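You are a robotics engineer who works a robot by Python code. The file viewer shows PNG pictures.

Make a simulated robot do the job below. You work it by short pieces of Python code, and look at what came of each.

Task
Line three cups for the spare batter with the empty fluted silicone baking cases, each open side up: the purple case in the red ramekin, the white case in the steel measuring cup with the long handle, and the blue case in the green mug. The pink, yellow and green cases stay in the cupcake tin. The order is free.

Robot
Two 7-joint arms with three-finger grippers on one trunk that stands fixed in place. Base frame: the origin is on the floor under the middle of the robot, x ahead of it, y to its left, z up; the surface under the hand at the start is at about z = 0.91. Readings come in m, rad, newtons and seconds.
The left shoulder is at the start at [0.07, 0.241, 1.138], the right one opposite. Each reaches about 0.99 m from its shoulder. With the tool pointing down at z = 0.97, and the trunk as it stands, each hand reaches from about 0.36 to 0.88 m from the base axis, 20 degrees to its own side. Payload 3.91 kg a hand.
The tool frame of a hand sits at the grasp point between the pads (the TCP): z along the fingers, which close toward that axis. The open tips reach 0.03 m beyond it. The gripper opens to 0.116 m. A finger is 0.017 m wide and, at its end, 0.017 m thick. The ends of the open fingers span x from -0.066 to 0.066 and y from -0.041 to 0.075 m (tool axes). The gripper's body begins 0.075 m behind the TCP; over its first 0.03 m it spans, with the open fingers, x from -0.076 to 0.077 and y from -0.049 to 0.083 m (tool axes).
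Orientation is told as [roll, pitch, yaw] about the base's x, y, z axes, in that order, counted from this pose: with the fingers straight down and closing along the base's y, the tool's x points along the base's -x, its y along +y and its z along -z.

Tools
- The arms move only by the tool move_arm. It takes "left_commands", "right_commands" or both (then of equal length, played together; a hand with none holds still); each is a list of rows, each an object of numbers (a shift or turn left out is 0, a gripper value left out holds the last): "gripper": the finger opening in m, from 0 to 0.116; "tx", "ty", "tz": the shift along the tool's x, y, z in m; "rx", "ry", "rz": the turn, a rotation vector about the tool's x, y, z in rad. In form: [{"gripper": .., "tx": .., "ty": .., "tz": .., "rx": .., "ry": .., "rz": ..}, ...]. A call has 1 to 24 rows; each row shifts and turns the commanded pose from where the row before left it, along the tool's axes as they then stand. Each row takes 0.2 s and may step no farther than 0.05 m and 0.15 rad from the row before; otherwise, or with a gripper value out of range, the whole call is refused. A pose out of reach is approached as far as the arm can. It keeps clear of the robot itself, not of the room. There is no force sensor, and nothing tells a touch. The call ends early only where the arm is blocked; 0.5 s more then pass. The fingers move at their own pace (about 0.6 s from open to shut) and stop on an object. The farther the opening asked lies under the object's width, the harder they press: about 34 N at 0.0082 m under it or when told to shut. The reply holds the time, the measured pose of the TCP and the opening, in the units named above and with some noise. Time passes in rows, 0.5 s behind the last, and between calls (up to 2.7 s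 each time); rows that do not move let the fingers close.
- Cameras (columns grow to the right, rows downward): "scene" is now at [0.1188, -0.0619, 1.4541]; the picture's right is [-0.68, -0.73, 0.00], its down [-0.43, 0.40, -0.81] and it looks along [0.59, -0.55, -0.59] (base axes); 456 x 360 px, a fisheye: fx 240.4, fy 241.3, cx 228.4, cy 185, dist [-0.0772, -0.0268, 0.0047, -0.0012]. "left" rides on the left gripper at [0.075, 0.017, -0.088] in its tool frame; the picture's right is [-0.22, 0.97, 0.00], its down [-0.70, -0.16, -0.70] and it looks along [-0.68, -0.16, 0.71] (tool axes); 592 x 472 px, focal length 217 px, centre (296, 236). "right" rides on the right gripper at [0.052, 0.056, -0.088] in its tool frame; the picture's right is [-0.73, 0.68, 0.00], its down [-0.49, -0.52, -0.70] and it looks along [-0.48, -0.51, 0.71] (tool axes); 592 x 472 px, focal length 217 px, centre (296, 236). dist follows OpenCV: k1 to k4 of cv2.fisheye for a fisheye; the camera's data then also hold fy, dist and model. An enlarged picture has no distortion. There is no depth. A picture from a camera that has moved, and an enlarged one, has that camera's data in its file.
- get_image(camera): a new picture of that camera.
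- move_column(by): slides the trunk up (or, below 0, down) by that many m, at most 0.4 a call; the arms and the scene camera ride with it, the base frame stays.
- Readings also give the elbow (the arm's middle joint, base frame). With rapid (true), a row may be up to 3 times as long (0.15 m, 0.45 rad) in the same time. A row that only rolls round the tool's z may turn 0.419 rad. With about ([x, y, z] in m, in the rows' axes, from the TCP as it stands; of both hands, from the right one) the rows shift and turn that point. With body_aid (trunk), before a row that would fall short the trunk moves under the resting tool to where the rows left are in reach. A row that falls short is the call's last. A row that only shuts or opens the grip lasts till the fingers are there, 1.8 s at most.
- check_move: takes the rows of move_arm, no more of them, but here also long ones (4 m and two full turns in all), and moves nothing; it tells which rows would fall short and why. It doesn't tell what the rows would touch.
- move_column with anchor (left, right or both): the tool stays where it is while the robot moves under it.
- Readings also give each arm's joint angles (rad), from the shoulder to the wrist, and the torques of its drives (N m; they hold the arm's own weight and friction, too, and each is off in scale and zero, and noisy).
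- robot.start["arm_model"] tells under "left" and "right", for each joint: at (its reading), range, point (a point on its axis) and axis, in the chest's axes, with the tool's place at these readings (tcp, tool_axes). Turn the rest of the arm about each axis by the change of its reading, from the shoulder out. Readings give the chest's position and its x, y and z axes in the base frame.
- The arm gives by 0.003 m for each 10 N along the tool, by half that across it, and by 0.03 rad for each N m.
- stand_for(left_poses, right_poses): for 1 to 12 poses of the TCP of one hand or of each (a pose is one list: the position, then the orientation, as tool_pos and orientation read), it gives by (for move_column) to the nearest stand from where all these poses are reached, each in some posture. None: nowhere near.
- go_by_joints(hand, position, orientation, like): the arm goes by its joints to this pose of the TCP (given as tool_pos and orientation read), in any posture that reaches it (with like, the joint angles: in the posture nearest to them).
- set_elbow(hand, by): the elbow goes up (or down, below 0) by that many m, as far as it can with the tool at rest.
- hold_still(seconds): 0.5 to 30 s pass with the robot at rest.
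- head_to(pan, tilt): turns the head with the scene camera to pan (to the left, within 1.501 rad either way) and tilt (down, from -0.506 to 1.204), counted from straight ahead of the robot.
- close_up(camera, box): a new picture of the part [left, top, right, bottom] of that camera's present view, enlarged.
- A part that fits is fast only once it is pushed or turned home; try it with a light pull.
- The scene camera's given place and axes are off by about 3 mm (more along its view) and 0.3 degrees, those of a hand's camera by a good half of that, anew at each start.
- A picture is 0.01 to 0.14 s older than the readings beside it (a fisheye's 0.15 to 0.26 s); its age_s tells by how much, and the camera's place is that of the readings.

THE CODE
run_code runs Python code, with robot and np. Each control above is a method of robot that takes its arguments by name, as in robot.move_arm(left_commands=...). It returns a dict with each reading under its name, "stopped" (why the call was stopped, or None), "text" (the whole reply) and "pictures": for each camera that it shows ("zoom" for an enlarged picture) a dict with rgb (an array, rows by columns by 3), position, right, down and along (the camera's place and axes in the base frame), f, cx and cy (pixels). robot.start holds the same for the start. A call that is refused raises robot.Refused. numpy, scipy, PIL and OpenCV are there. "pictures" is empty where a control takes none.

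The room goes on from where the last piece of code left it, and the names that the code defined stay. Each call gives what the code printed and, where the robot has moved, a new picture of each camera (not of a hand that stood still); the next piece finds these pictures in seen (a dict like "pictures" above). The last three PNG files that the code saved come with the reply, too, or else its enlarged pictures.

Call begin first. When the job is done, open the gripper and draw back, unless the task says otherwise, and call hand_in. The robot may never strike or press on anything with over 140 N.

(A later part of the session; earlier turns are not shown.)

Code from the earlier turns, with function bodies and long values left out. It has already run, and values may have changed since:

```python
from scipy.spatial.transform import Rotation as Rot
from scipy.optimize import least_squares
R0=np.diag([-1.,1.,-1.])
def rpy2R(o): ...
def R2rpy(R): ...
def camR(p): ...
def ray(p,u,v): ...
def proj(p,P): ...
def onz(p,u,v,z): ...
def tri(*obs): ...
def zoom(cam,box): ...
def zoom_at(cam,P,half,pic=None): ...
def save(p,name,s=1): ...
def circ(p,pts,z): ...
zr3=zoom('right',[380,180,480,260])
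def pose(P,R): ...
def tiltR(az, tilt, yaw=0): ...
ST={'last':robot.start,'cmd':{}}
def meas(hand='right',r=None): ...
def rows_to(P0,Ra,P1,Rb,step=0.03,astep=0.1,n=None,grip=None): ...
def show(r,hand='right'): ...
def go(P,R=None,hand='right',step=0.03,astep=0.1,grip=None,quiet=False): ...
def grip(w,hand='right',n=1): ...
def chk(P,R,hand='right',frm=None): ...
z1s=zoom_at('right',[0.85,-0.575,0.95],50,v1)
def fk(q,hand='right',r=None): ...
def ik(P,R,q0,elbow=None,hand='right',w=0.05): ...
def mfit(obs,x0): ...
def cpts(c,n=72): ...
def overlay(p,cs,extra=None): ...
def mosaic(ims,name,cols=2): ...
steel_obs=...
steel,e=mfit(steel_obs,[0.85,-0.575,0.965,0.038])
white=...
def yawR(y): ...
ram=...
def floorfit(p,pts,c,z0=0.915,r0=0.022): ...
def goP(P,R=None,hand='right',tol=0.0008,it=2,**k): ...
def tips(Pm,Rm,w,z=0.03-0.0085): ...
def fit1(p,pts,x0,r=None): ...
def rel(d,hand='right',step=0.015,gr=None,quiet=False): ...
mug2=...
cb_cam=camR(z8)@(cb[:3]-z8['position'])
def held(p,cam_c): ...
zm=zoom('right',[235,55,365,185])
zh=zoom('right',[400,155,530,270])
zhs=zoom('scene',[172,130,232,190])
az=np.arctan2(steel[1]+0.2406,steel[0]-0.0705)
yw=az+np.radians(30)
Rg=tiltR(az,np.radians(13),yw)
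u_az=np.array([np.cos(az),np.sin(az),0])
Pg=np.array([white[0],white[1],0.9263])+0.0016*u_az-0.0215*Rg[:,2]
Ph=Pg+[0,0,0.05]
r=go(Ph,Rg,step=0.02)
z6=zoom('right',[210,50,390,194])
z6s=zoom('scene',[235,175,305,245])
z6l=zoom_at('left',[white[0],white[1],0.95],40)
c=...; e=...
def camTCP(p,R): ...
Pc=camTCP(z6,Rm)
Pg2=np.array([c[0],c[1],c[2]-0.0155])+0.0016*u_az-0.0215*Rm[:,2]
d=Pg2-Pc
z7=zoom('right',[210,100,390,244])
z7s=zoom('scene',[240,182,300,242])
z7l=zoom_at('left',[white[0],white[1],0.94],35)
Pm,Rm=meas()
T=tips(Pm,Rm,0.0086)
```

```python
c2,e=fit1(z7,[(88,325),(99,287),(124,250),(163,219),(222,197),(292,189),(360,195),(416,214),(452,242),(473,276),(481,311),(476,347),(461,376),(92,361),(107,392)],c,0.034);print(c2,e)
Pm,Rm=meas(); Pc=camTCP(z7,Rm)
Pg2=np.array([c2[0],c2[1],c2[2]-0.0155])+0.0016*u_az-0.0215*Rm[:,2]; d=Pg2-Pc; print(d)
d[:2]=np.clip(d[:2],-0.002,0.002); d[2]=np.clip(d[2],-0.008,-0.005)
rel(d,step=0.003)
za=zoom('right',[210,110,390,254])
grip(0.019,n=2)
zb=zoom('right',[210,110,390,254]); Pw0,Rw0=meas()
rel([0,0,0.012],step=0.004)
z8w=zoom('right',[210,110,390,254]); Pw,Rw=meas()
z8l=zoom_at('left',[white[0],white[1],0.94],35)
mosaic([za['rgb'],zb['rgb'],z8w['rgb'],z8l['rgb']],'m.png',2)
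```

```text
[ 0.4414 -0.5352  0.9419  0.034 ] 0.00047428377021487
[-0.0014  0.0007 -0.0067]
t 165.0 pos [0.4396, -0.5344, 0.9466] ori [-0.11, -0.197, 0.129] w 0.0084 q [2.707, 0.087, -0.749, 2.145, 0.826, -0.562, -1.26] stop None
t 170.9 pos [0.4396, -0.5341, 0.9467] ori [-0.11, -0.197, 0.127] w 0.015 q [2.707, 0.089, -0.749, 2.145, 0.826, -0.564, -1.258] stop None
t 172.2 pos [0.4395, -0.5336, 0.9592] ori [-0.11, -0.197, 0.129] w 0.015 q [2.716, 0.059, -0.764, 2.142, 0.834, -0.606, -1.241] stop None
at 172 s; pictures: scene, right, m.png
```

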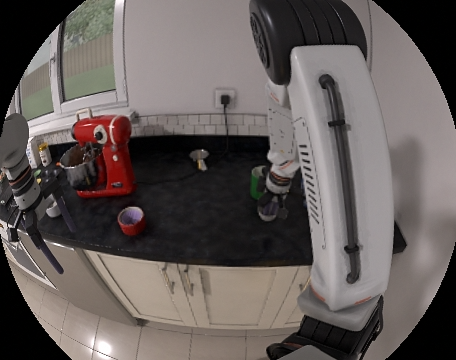

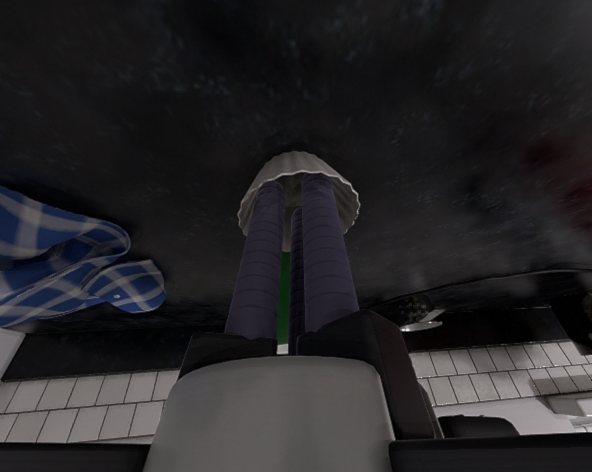

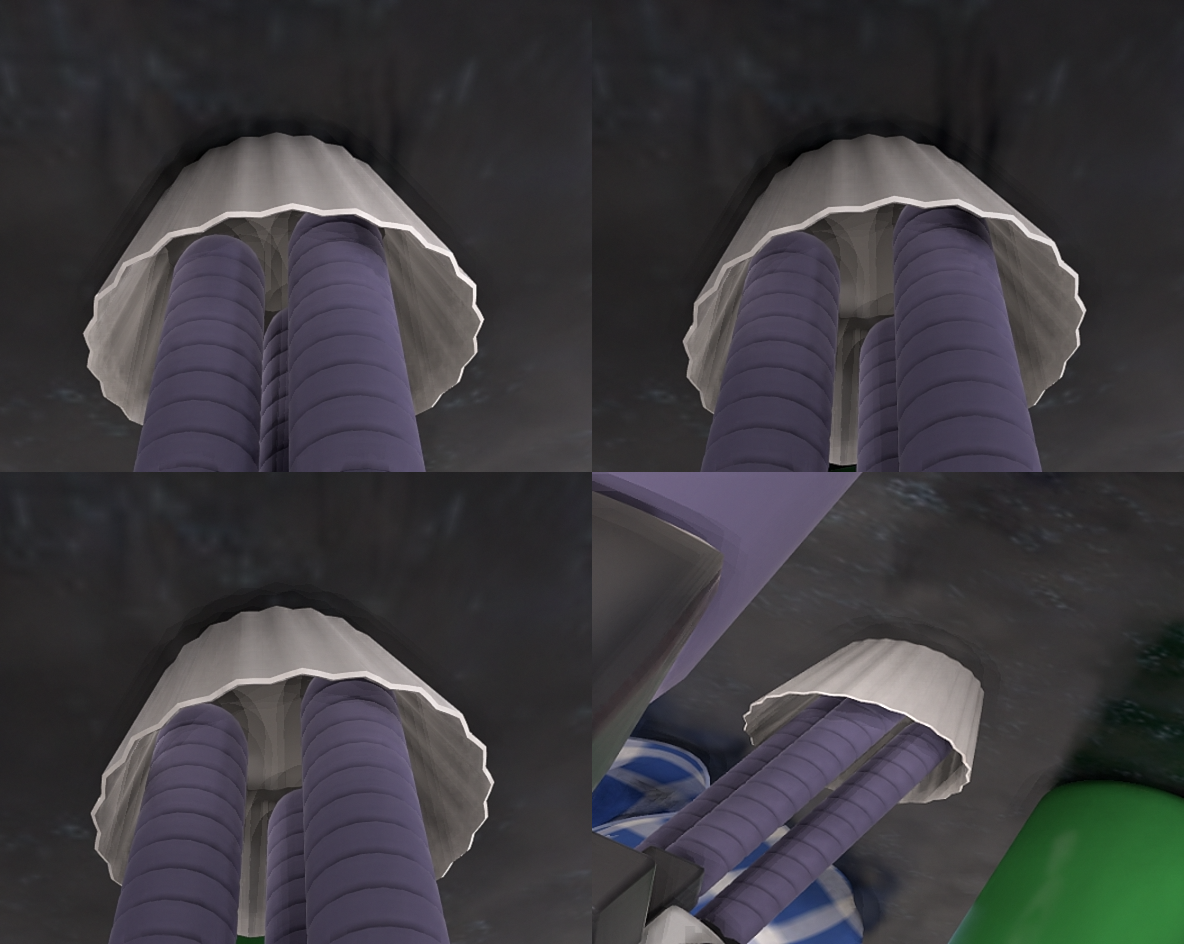

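```python
pw=[(91,343),(102,304),(127,265),(168,232),(228,208),(302,196),(371,199),(428,215),(466,241),(487,273),(494,308),(488,344),(472,376),(94,378),(108,408)]
cw,e=fit1(z8w,pw,[0.441,-0.535,0.954,0.034],0.034);print(cw,e)
cw_cam=camR(z8w)@(cw[:3]-z8w['position']); nw_cam=camR(z8w)@np.array([0,0,1.])
offw=Rw.T@(cw[:3]-camTCP(z8w,Rw)); print(offw)
rel([0,0.01,0.06],step=0.015)
r=robot.move_column(by=0.045); ST['last']=r; show(r); print(r['chest position'])
Rs=tiltR(az,np.radians(22.5),yw)
Pvia=np.array([0.58,-0.48,1.07])
Phov=np.array([steel[0],steel[1],1.015])-0.002*u_az-Rs@offw
Pend=np.array([steel[0],steel[1],0.951])-0.002*u_az-Rs@offw
print(Phov,Pend)
r=go(Pvia,Rg,step=0.025)
print(chk(Phov,Rs)); print(chk(Pend,Rs))
```

```text
[ 0.4404 -0.533   0.9549  0.034 ] 0.0016376762154575245
[-0.0013  0.0001  0.0041]
t 173.5 pos [0.4403, -0.5234, 1.0186] ori [-0.112, -0.195, 0.127] w 0.015 q [2.786, -0.061, -0.806, 2.129, 0.824, -0.78, -1.112] stop None
t 174.7 pos [0.4398, -0.5237, 1.0628] ori [-0.111, -0.195, 0.128] w 0.015 q [2.782, -0.065, -0.81, 2.126, 0.831, -0.789, -1.114] stop None
[0.0045, -0.0005, 1.1808]
[ 0.8511 -0.5775  1.0184] [ 0.8511 -0.5775  0.9544]
t 176.6 pos [0.5815, -0.4805, 1.0716] ori [-0.114, -0.195, 0.125] w 0.015 q [2.576, -0.126, -0.667, 1.812, 0.895, -0.918, -0.801] stop None
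every row is in reach
every row is in reach
at 177 s; pictures: scene, right, left
```

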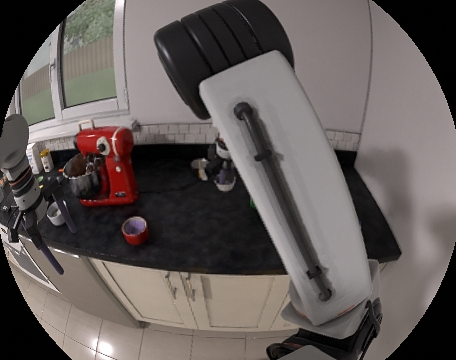

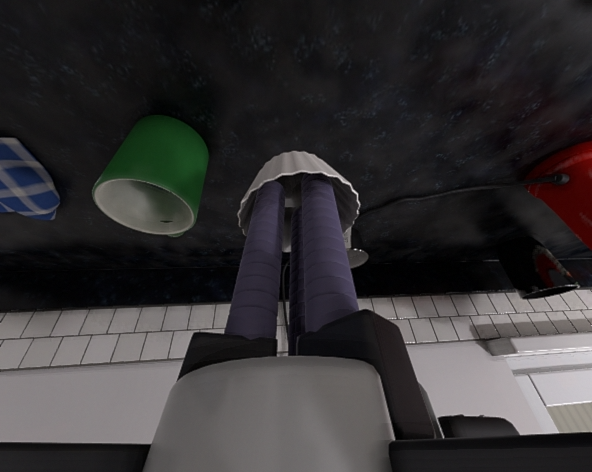

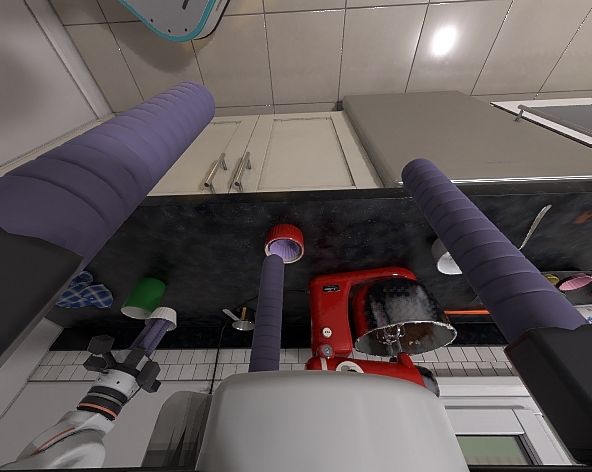

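```python
go(Phov+[-0.06,0.026,0.025],Rs,step=0.025,quiet=True)
r=go(Phov,Rs,step=0.012); print(r['right_elbow'])
zh=zoom('right',[200,70,400,250]); Pm,Rm=meas()
vs=robot.get_image(camera='scene')['pictures']['scene']
zhs=zoom_at('scene',[steel[0],steel[1],0.98],30,vs)
zhl=zoom_at('left',[steel[0],steel[1],0.98],35)
cc=held(zh,cw_cam); print(cc)
mosaic([overlay(zh,[steel]),overlay(zhs,[steel]),overlay(zhl,[steel])],'m.png',3)
```

```text
t 181.3 pos [0.8533, -0.5806, 1.0198] ori [-0.214, -0.336, 0.152] w 0.015 q [1.735, 0.351, -0.567, 0.201, 0.899, -1.356, -0.19] stop None
[0.4125, -0.3847, 1.2114]
[ 0.8569 -0.5793  1.0161  0.034 ]
at 181 s; pictures: scene, right, m.png
```

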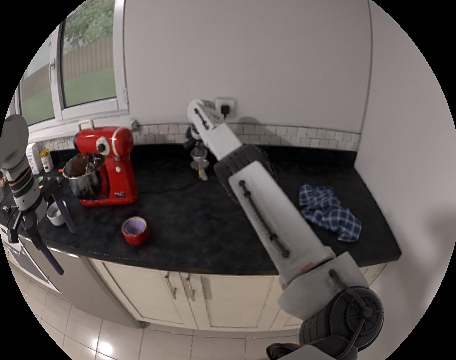

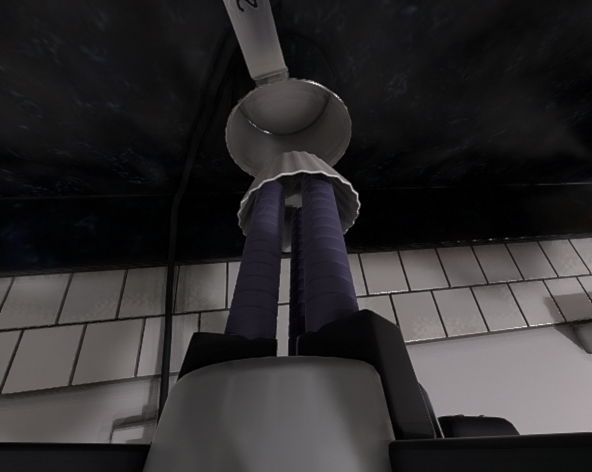

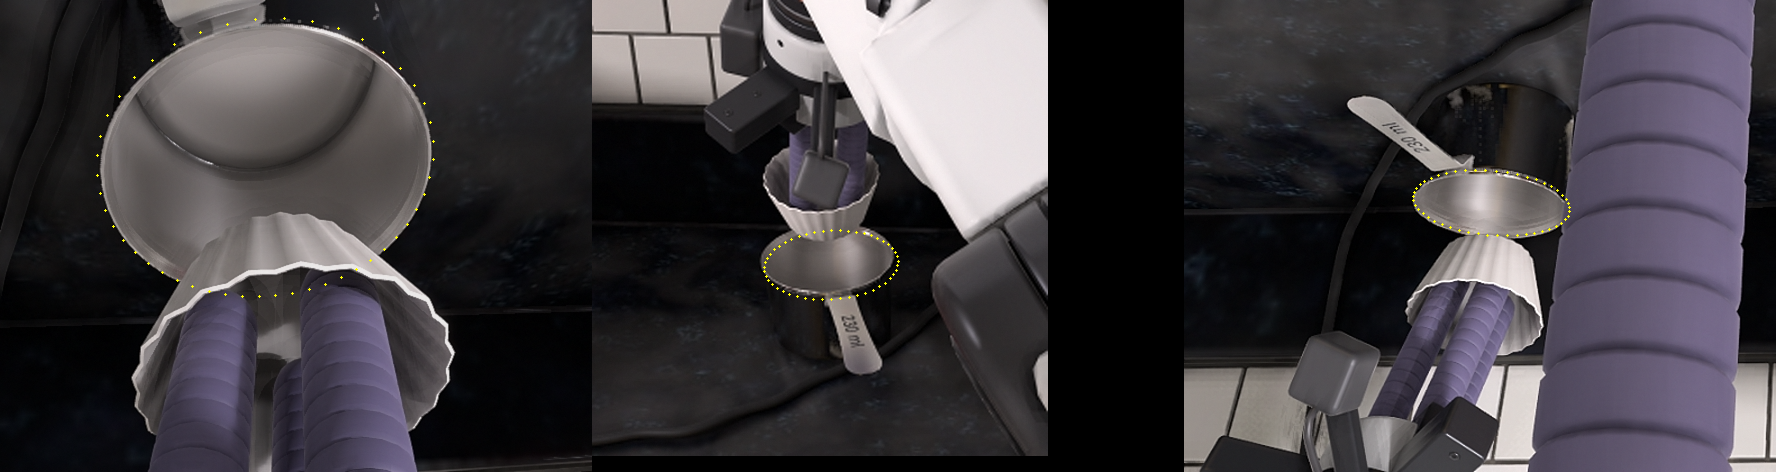

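```python
ps=[(101,160),(431,145),(275,24),(150,68),(385,62),(125,235),(405,228),(165,272),(205,37),(340,35)]
print(circ(zh,ps,0.961), fit1(zh,ps,steel,0.040))
st2,e=mfit(steel_obs+[(zh,ps),(zhl,[(229,198),(385,210),(306,169),(311,236)])],steel);print(st2,e)
def fit_tilt(p,pts,x0,r=0.034,bot=None):
    def f(x):
        n=np.array([x[3],x[4],1.]);n/=np.linalg.norm(n); e=[]
        for (pp,rr,h) in ([(pts,r,0)]+([(bot,0.023,0.032)] if bot else [])):
            c0=x[:3]-h*n
            for u,v in pp:
                d=ray(p,u,v); t=((c0-p['position'])@n)/(d@n); e.append(np.linalg.norm(p['position']+t*d-c0)-rr)
        return np.array(e)
    s=least_squares(f,[*x0[:3],0,0]); return s.x,np.abs(s.fun).max()
x,e=fit_tilt(z8w,pw,cw);print(x,e)
x,e=fit_tilt(z8w,pw,cw,bot=[(278,133),(243,138),(313,136),(210,152),(345,150)]);print(x,e)
nw=np.array([x[3],x[4],1.]);nw/=np.linalg.norm(nw)
cw_cam=camR(z8w)@(x[:3]-z8w['position']); nw_cam=camR(z8w)@nw
cc=held(zh,cw_cam); n=camR(zh).T@nw_cam; print(cc,n,np.degrees(np.arccos(n[2])), 'bottom',cc[:3]-0.032*n)
print(floorfit(zh,[(140,97),(185,150),(255,170),(330,140),(375,68)],circ(zh,ps,0.961)[0]))
```

```text
(array([ 0.8561, -0.5786,  0.0398]), np.float64(0.00041013140244798574)) (array([ 0.8564, -0.5788,  0.9606,  0.04  ]), np.float64(0.0004128119057311905))
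[ 0.856  -0.5789  0.9607  0.0405] 0.0009111788602587013
[ 0.4413 -0.5333  0.9549 -0.0058  0.0717] 0.0004036905279300035
[ 0.4414 -0.5334  0.9549 -0.0094  0.0773] 0.00041487720481936385
[ 0.8579 -0.5797  1.0163  0.034 ] [-0.16    0.1556  0.9748] 12.894980674393356 bottom [ 0.863  -0.5847  0.9851]
(array([0.9127, 0.0345]), np.float64(0.0006571971037661953))
at 181 s; pictures: none, as the robot has not moved
```

```python
v_az=np.array([-u_az[1],u_az[0],0])
ang=np.arcsin(n@v_az)
dR=Rot.from_rotvec(u_az*ang).as_matrix(); print(dR@n,(dR@n)@v_az)
cs=circ(zh,ps,0.961)[0]
Pm,Rm=meas()
tgt=np.r_[cs[:2],1.005]-0.0025*u_az
Rn=dR@Rm
Pc=camTCP(zh,Rm); off=Rm.T@(cc[:3]-Pc)
Pn=Pm+(tgt-Rn@off-Pc); print(Pn)
print(chk(Pn,Rn), chk(Pn-[0,0,0.055],Rn))
r=go(Pn,Rn,step=0.004,astep=0.02)
r=rel([0,0,-0.02],step=0.004)
zh=zoom('right',[200,90,400,270]); Pm,Rm=meas()
zhs=zoom_at('scene',[steel[0],steel[1],0.97],30)
zhl=zoom_at('left',[steel[0],steel[1],0.97],35)
cc=held(zh,cw_cam); n=camR(zh).T@nw_cam; print(cc,n)
mosaic([overlay(zh,[st2]),zhs['rgb'],zhl['rgb']],'m.png',3)
```

```text
[-0.1908  0.0841  0.978 ] 0.0017559756967618736
[ 0.8492 -0.5787  1.0084]
every row is in reach every row is in reach
t 182.9 pos [0.8478, -0.5763, 1.0084] ori [-0.138, -0.372, 0.126] w 0.015 q [1.829, 0.321, -0.543, 0.429, 0.915, -1.229, -0.323] stop None
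t 184.6 pos [0.8494, -0.5778, 0.9879] ori [-0.138, -0.374, 0.126] w 0.015 q [1.794, 0.326, -0.532, 0.412, 0.913, -1.208, -0.328] stop None
[ 0.8531 -0.5773  0.9837  0.034 ] [-0.1851  0.0823  0.9793]
at 185 s; pictures: scene, right, m.png
```

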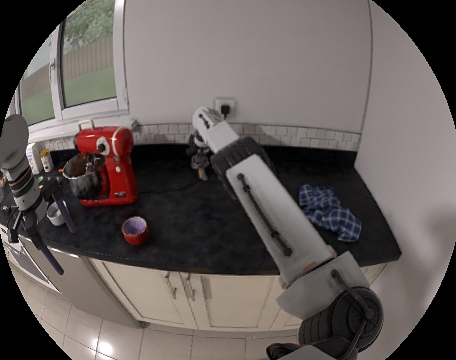

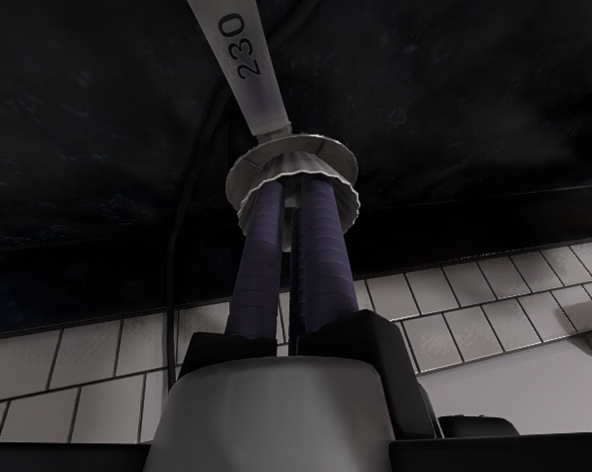

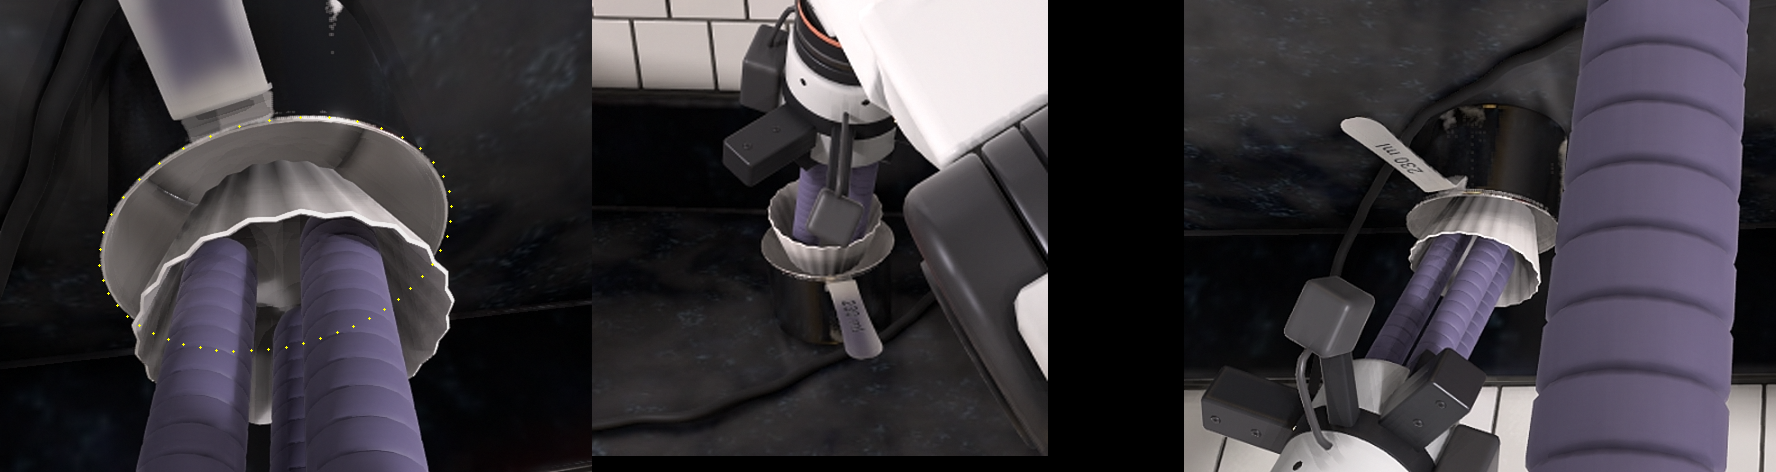

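```python
ps=[(100,255),(448,203),(310,116),(150,166),(400,138),(118,308),(436,255),(225,128)]
cs,e=fit1(zh,ps,st2,0.040); print(cs,e,circ(zh,ps,0.961))
d=(cs[:3]-0.0025*u_az)-cc[:3]; print(d)
r=rel([np.clip(d[0],-.003,.003),np.clip(d[1],-.003,.003),-0.02],step=0.003); print(r['right_joint torques'])
zh=zoom('right',[200,110,400,290]); Pm,Rm=meas()
zhs=zoom_at('scene',[steel[0],steel[1],0.97],30)
zhl=zoom_at('left',[steel[0],steel[1],0.97],35)
cc=held(zh,cw_cam); n=camR(zh).T@nw_cam; print(cc,n)
mosaic([overlay(zh,[st2]),zhs['rgb'],zhl['rgb']],'m.png',3)
```

```text
[ 0.8547 -0.5785  0.9613  0.04  ] 0.00045000846435503533 (array([ 0.8551, -0.5787,  0.0401]), np.float64(0.0004494662677255526))
[-0.0006 -0.0002 -0.0224]
t 186.5 pos [0.8475, -0.5792, 0.9682] ori [-0.138, -0.374, 0.126] w 0.015 q [1.768, 0.33, -0.524, 0.415, 0.909, -1.173, -0.347] stop None
[32.92, -2.28, -1.26, -10.56, 0.06, 0.41, 0.01]
[ 0.8523 -0.5784  0.9649  0.034 ] [-0.186   0.0814  0.9792]
at 186 s; pictures: scene, right, m.png
```

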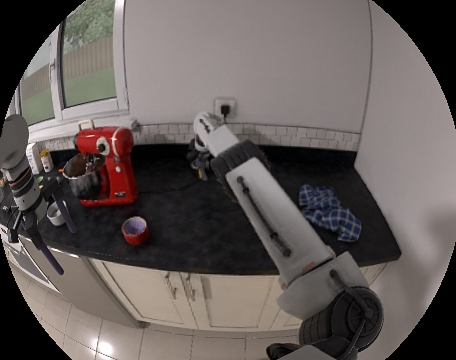

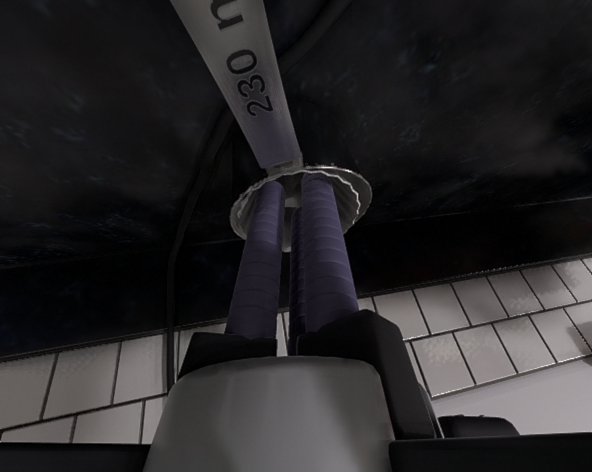

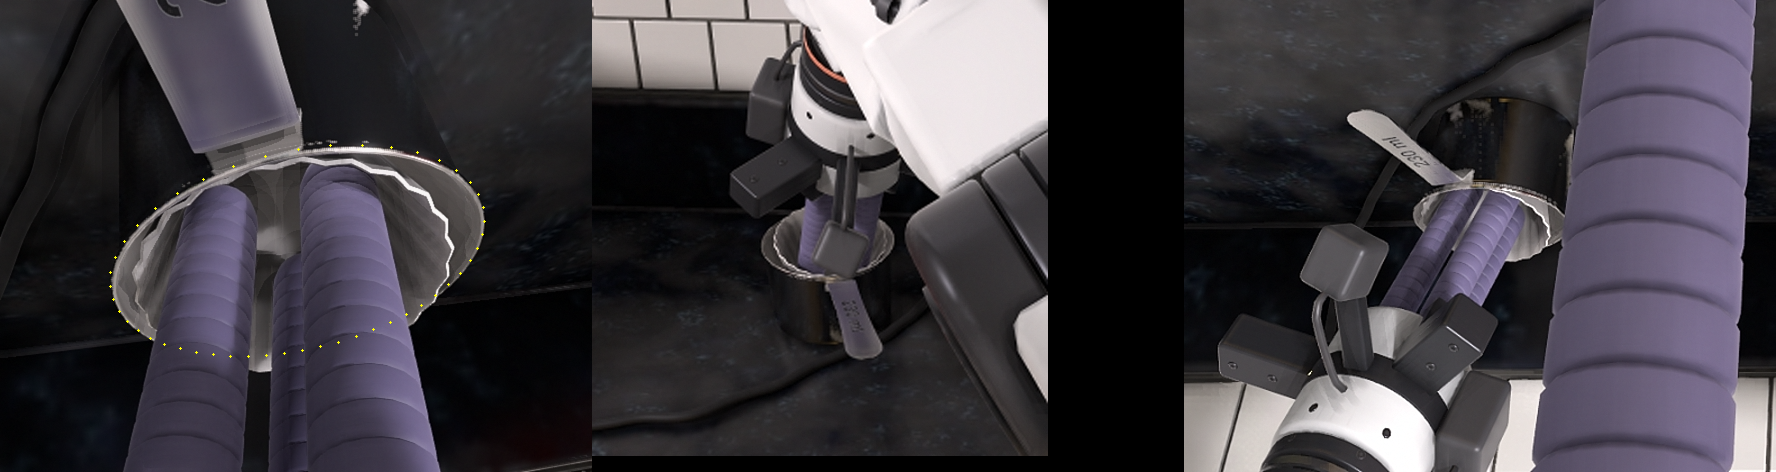

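```python
r=rel([0.0012,0.0005,-0.007],step=0.002); print(r['right_joint torques'])
r=rel([0,0,-0.006],step=0.002); print(r['right_joint torques'])
zh=zoom('right',[200,110,400,290]); Pm,Rm=meas()
zhs=zoom_at('scene',[steel[0],steel[1],0.97],30)
zhl=zoom_at('left',[steel[0],steel[1],0.97],35)
cc=held(zh,cw_cam); n=camR(zh).T@nw_cam; print(cc,n)
mosaic([overlay(zh,[st2]),zhs['rgb'],zhl['rgb']],'m.png',3)
```

```text
t 187.8 pos [0.8499, -0.5783, 0.9613] ori [-0.138, -0.374, 0.125] w 0.015 q [1.738, 0.339, -0.518, 0.372, 0.911, -1.187, -0.328] stop None
[33.19, -2.0, -1.27, -10.8, 0.08, 0.46, 0.02]
t 189.2 pos [0.8492, -0.5768, 0.9546] ori [-0.138, -0.374, 0.126] w 0.015 q [1.745, 0.33, -0.518, 0.408, 0.908, -1.155, -0.353] stop None
[32.19, -0.99, -1.23, -11.04, 0.08, 0.28, 0.08]
[ 0.8536 -0.5787  0.9506  0.034 ] [-0.1871  0.0834  0.9788]
at 189 s; pictures: scene, right, m.png
```

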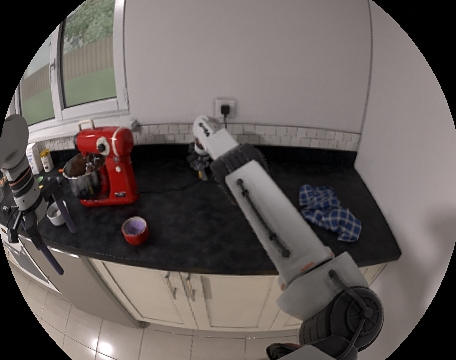

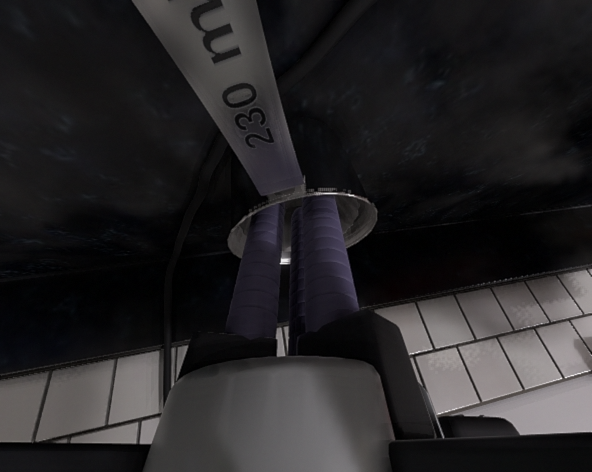

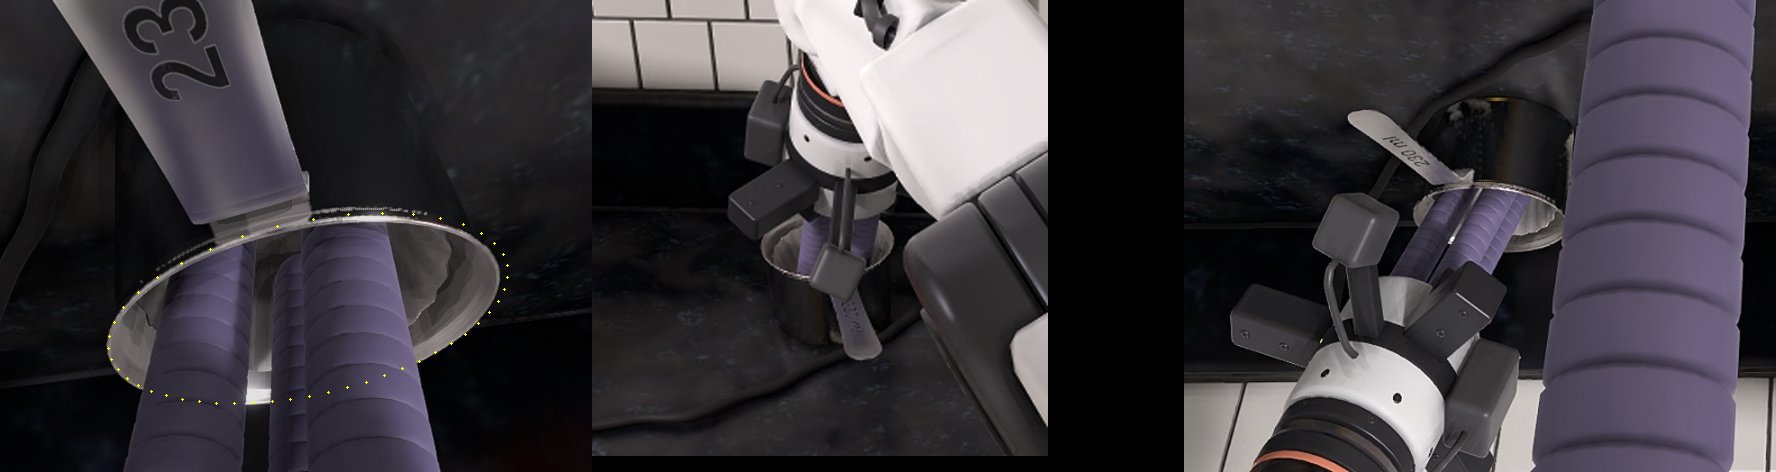

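```python
grip(0.0)
za=zoom('right',[200,110,400,290])
rel(np.array([0,0,0.025])-0.002*u_az,step=0.004)
zb=zoom('right',[200,90,400,270])
rel(np.array([0,0,0.06])-0.004*u_az,step=0.012)
zc=zoom('right',[210,30,380,180])
zd=zoom_at('left',[steel[0],steel[1],0.96],35)
mosaic([za['rgb'],zb['rgb'],zc['rgb'],zd['rgb']],'m.png',2)
```

```text
t 194.6 pos [0.849, -0.5767, 0.9555] ori [-0.141, -0.377, 0.128] w 0.0086 q [1.761, 0.323, -0.52, 0.44, 0.904, -1.133, -0.37] stop None
t 197.7 pos [0.8448, -0.5745, 0.9831] ori [-0.143, -0.379, 0.13] w 0.0086 q [1.831, 0.293, -0.578, 0.511, 0.951, -1.152, -0.387] stop None
t 200.0 pos [0.8414, -0.5734, 1.0412] ori [-0.143, -0.376, 0.129] w 0.0086 q [1.923, 0.288, -0.578, 0.522, 0.923, -1.237, -0.339] stop None
at 201 s; pictures: scene, right, m.png
```

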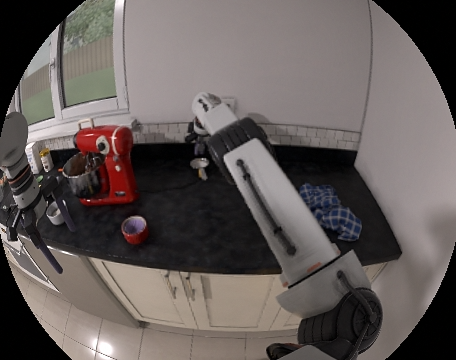

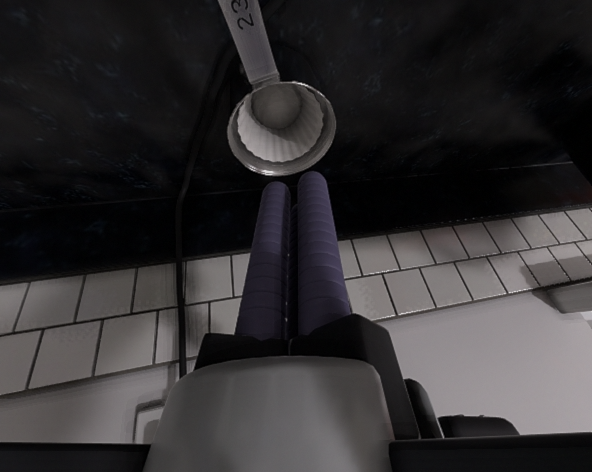

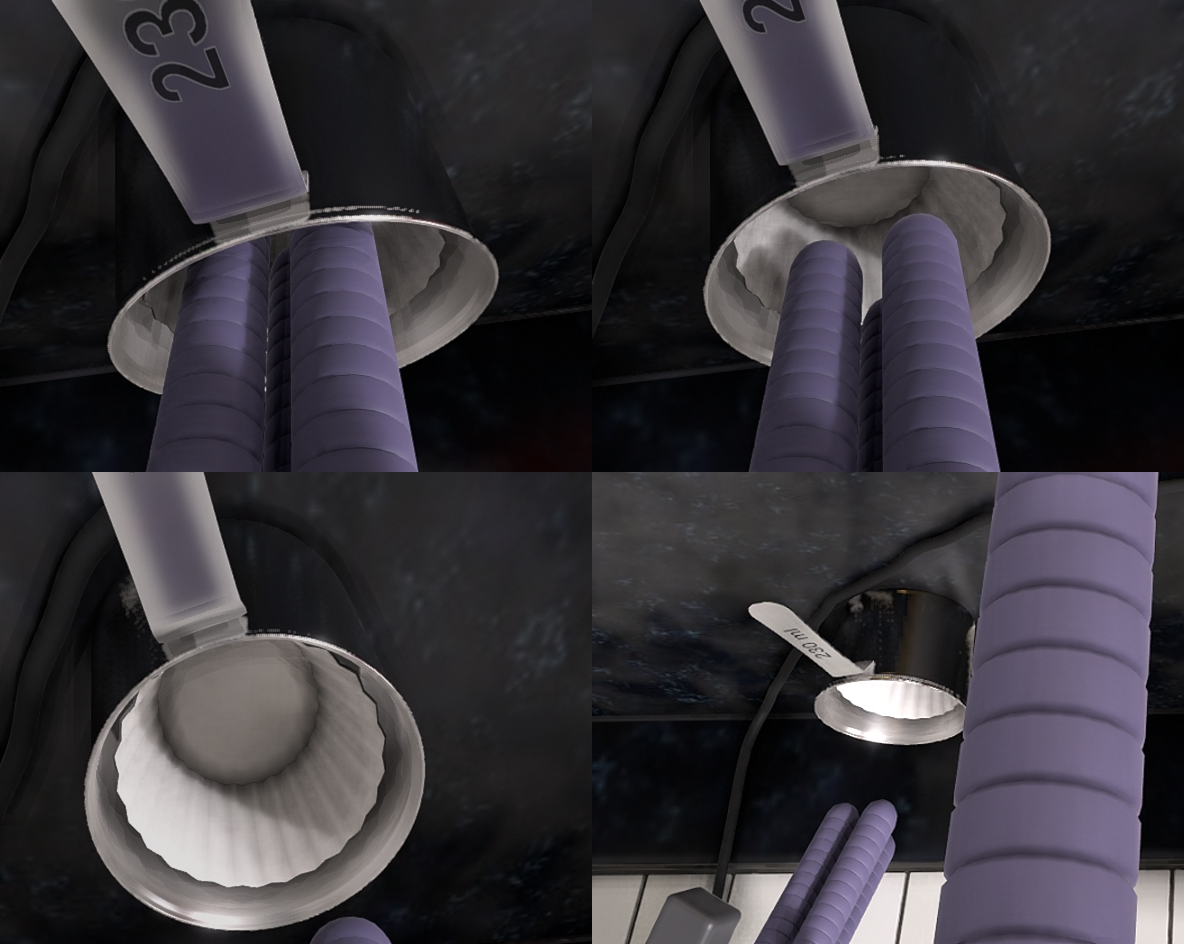

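```python
pwf=[(116,286),(120,322),(134,354),(160,385),(200,406),(243,415),(290,408),(330,388),(362,357),(380,322),(385,270),(377,232),(360,203),(122,250),(137,222)]
x,e=fit_tilt(zc,pwf,[0.857,-0.579,0.945]);print(x,e,np.degrees(np.arctan(np.hypot(x[3],x[4]))))
print(floorfit(zc,[(159,232),(319,222),(238,313),(180,285),(295,285)],x))
print('cup',circ(zc,[(84,325),(425,290),(270,160),(245,458),(130,218),(380,205),(130,422),(385,395)],0.961))
go([0.74,-0.53,1.13],Rg,quiet=True)
r=go([0.60,-0.58,1.17],R0,grip=0.116)
robot.hold_still(seconds=2)
f1=zoom_at('right',[0.541,-0.619,0.97],55)
f2=zoom_at('right',[steel[0],steel[1],0.95],40)
f3=zoom_at('left',[ram[0],ram[1],0.95],35)
f4=zoom('left',[492,225,592,305])
mosaic([f1['rgb'],f2['rgb'],f3['rgb'],f4['rgb']],'m.png',2)
```

```text
[ 0.8593 -0.5822  0.9442 -0.0865  0.0321] 0.00034922268083103364 5.2736710007885135
(array([0.9184, 0.0214]), np.float64(0.0006691082407901568))
cup (array([ 0.8556, -0.5809,  0.0401]), np.float64(0.0005526432132985232))
t 207.7 pos [0.5982, -0.581, 1.1685] ori [0.0, -0.001, 0.005] w 0.1158 q [2.473, 0.129, -0.775, 1.229, 0.859, -1.602, -0.325] stop None
at 210 s; pictures: scene, right, m.png
```

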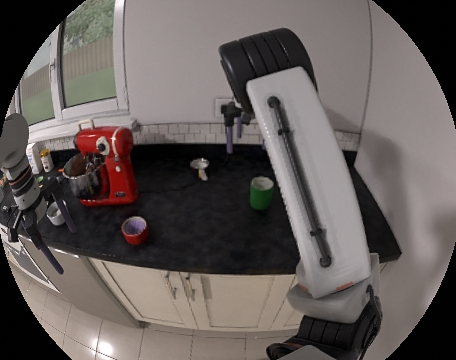

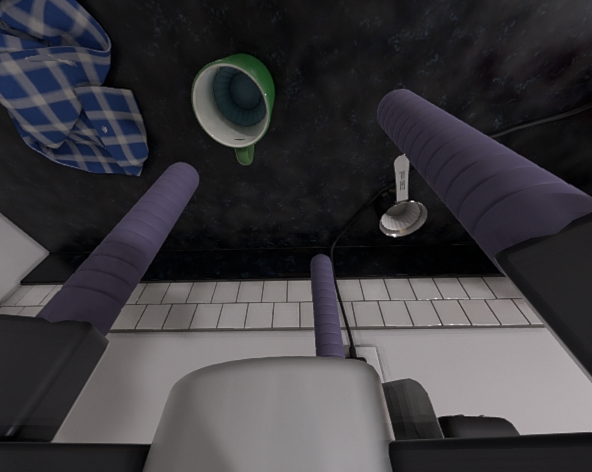

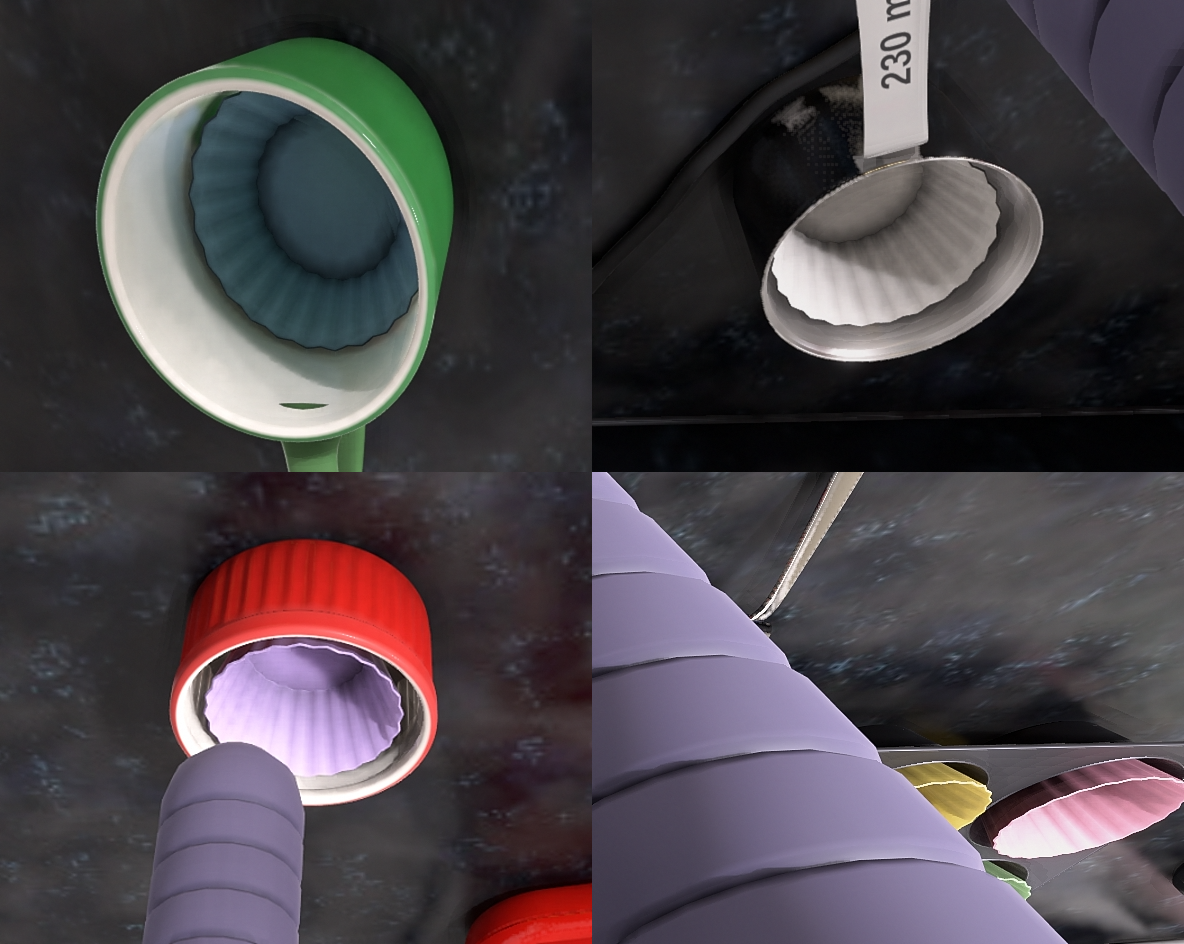

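```python
pf2=[(181,265),(198,300),(223,318),(266,326),(313,315),(358,290),(393,252),(408,212),(401,186)]
cupA=circ(zc,[(84,325),(425,290),(270,160),(245,458),(130,218),(380,205),(130,422),(385,395)],0.961)[0]
cupB=circ(f2,[(169,298),(451,228),(360,155),(265,362),(220,205),(410,303),(425,175),(200,345)],0.961)[0]
print(cupA,cupB)
def f(x):
    n=np.array([x[3],x[4],1.]);n/=np.linalg.norm(n); e=[]
    for p,cup,pts,rr,h in [(zc,cupA,pwf,0.0332,0),(f2,cupB,pf2,0.0332,0),(zc,cupA,[(159,232),(319,222),(238,313),(180,285),(295,285)],0.0213,0.030),(f2,cupB,[(215,237),(255,242),(300,222),(330,182)],0.0213,0.030)]:
        c0=np.r_[cup[:2]+x[:2],x[2]]-h*n
        for u,v in pts:
            d=ray(p,u,v); t=((c0-p['position'])@n)/(d@n); e.append(np.linalg.norm(p['position']+t*d-c0)-rr)
    return np.array(e)
s=least_squares(f,[0,0,0.945,0,0]);print(s.x,np.abs(s.fun).max(),'lean',np.degrees(np.arctan(np.hypot(*s.x[3:]))))
print('mug',circ(f1,[(102,225),(225,78),(420,290),(305,437),(345,130),(160,375)],mug2[2]))
```

```text
[ 0.8556 -0.5809  0.0401] [ 0.8558 -0.5796  0.0403]
[ 0.0018 -0.0003  0.9468 -0.0798  0.0465] 0.0008114937144819631 lean 5.2781964969949025
mug (array([ 0.5407, -0.62  ,  0.0376]), np.float64(0.0007322109699889126))
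at 210 s; pictures: none, as the robot has not moved
```

Request:
hand_in()

```text
Handed in.
```

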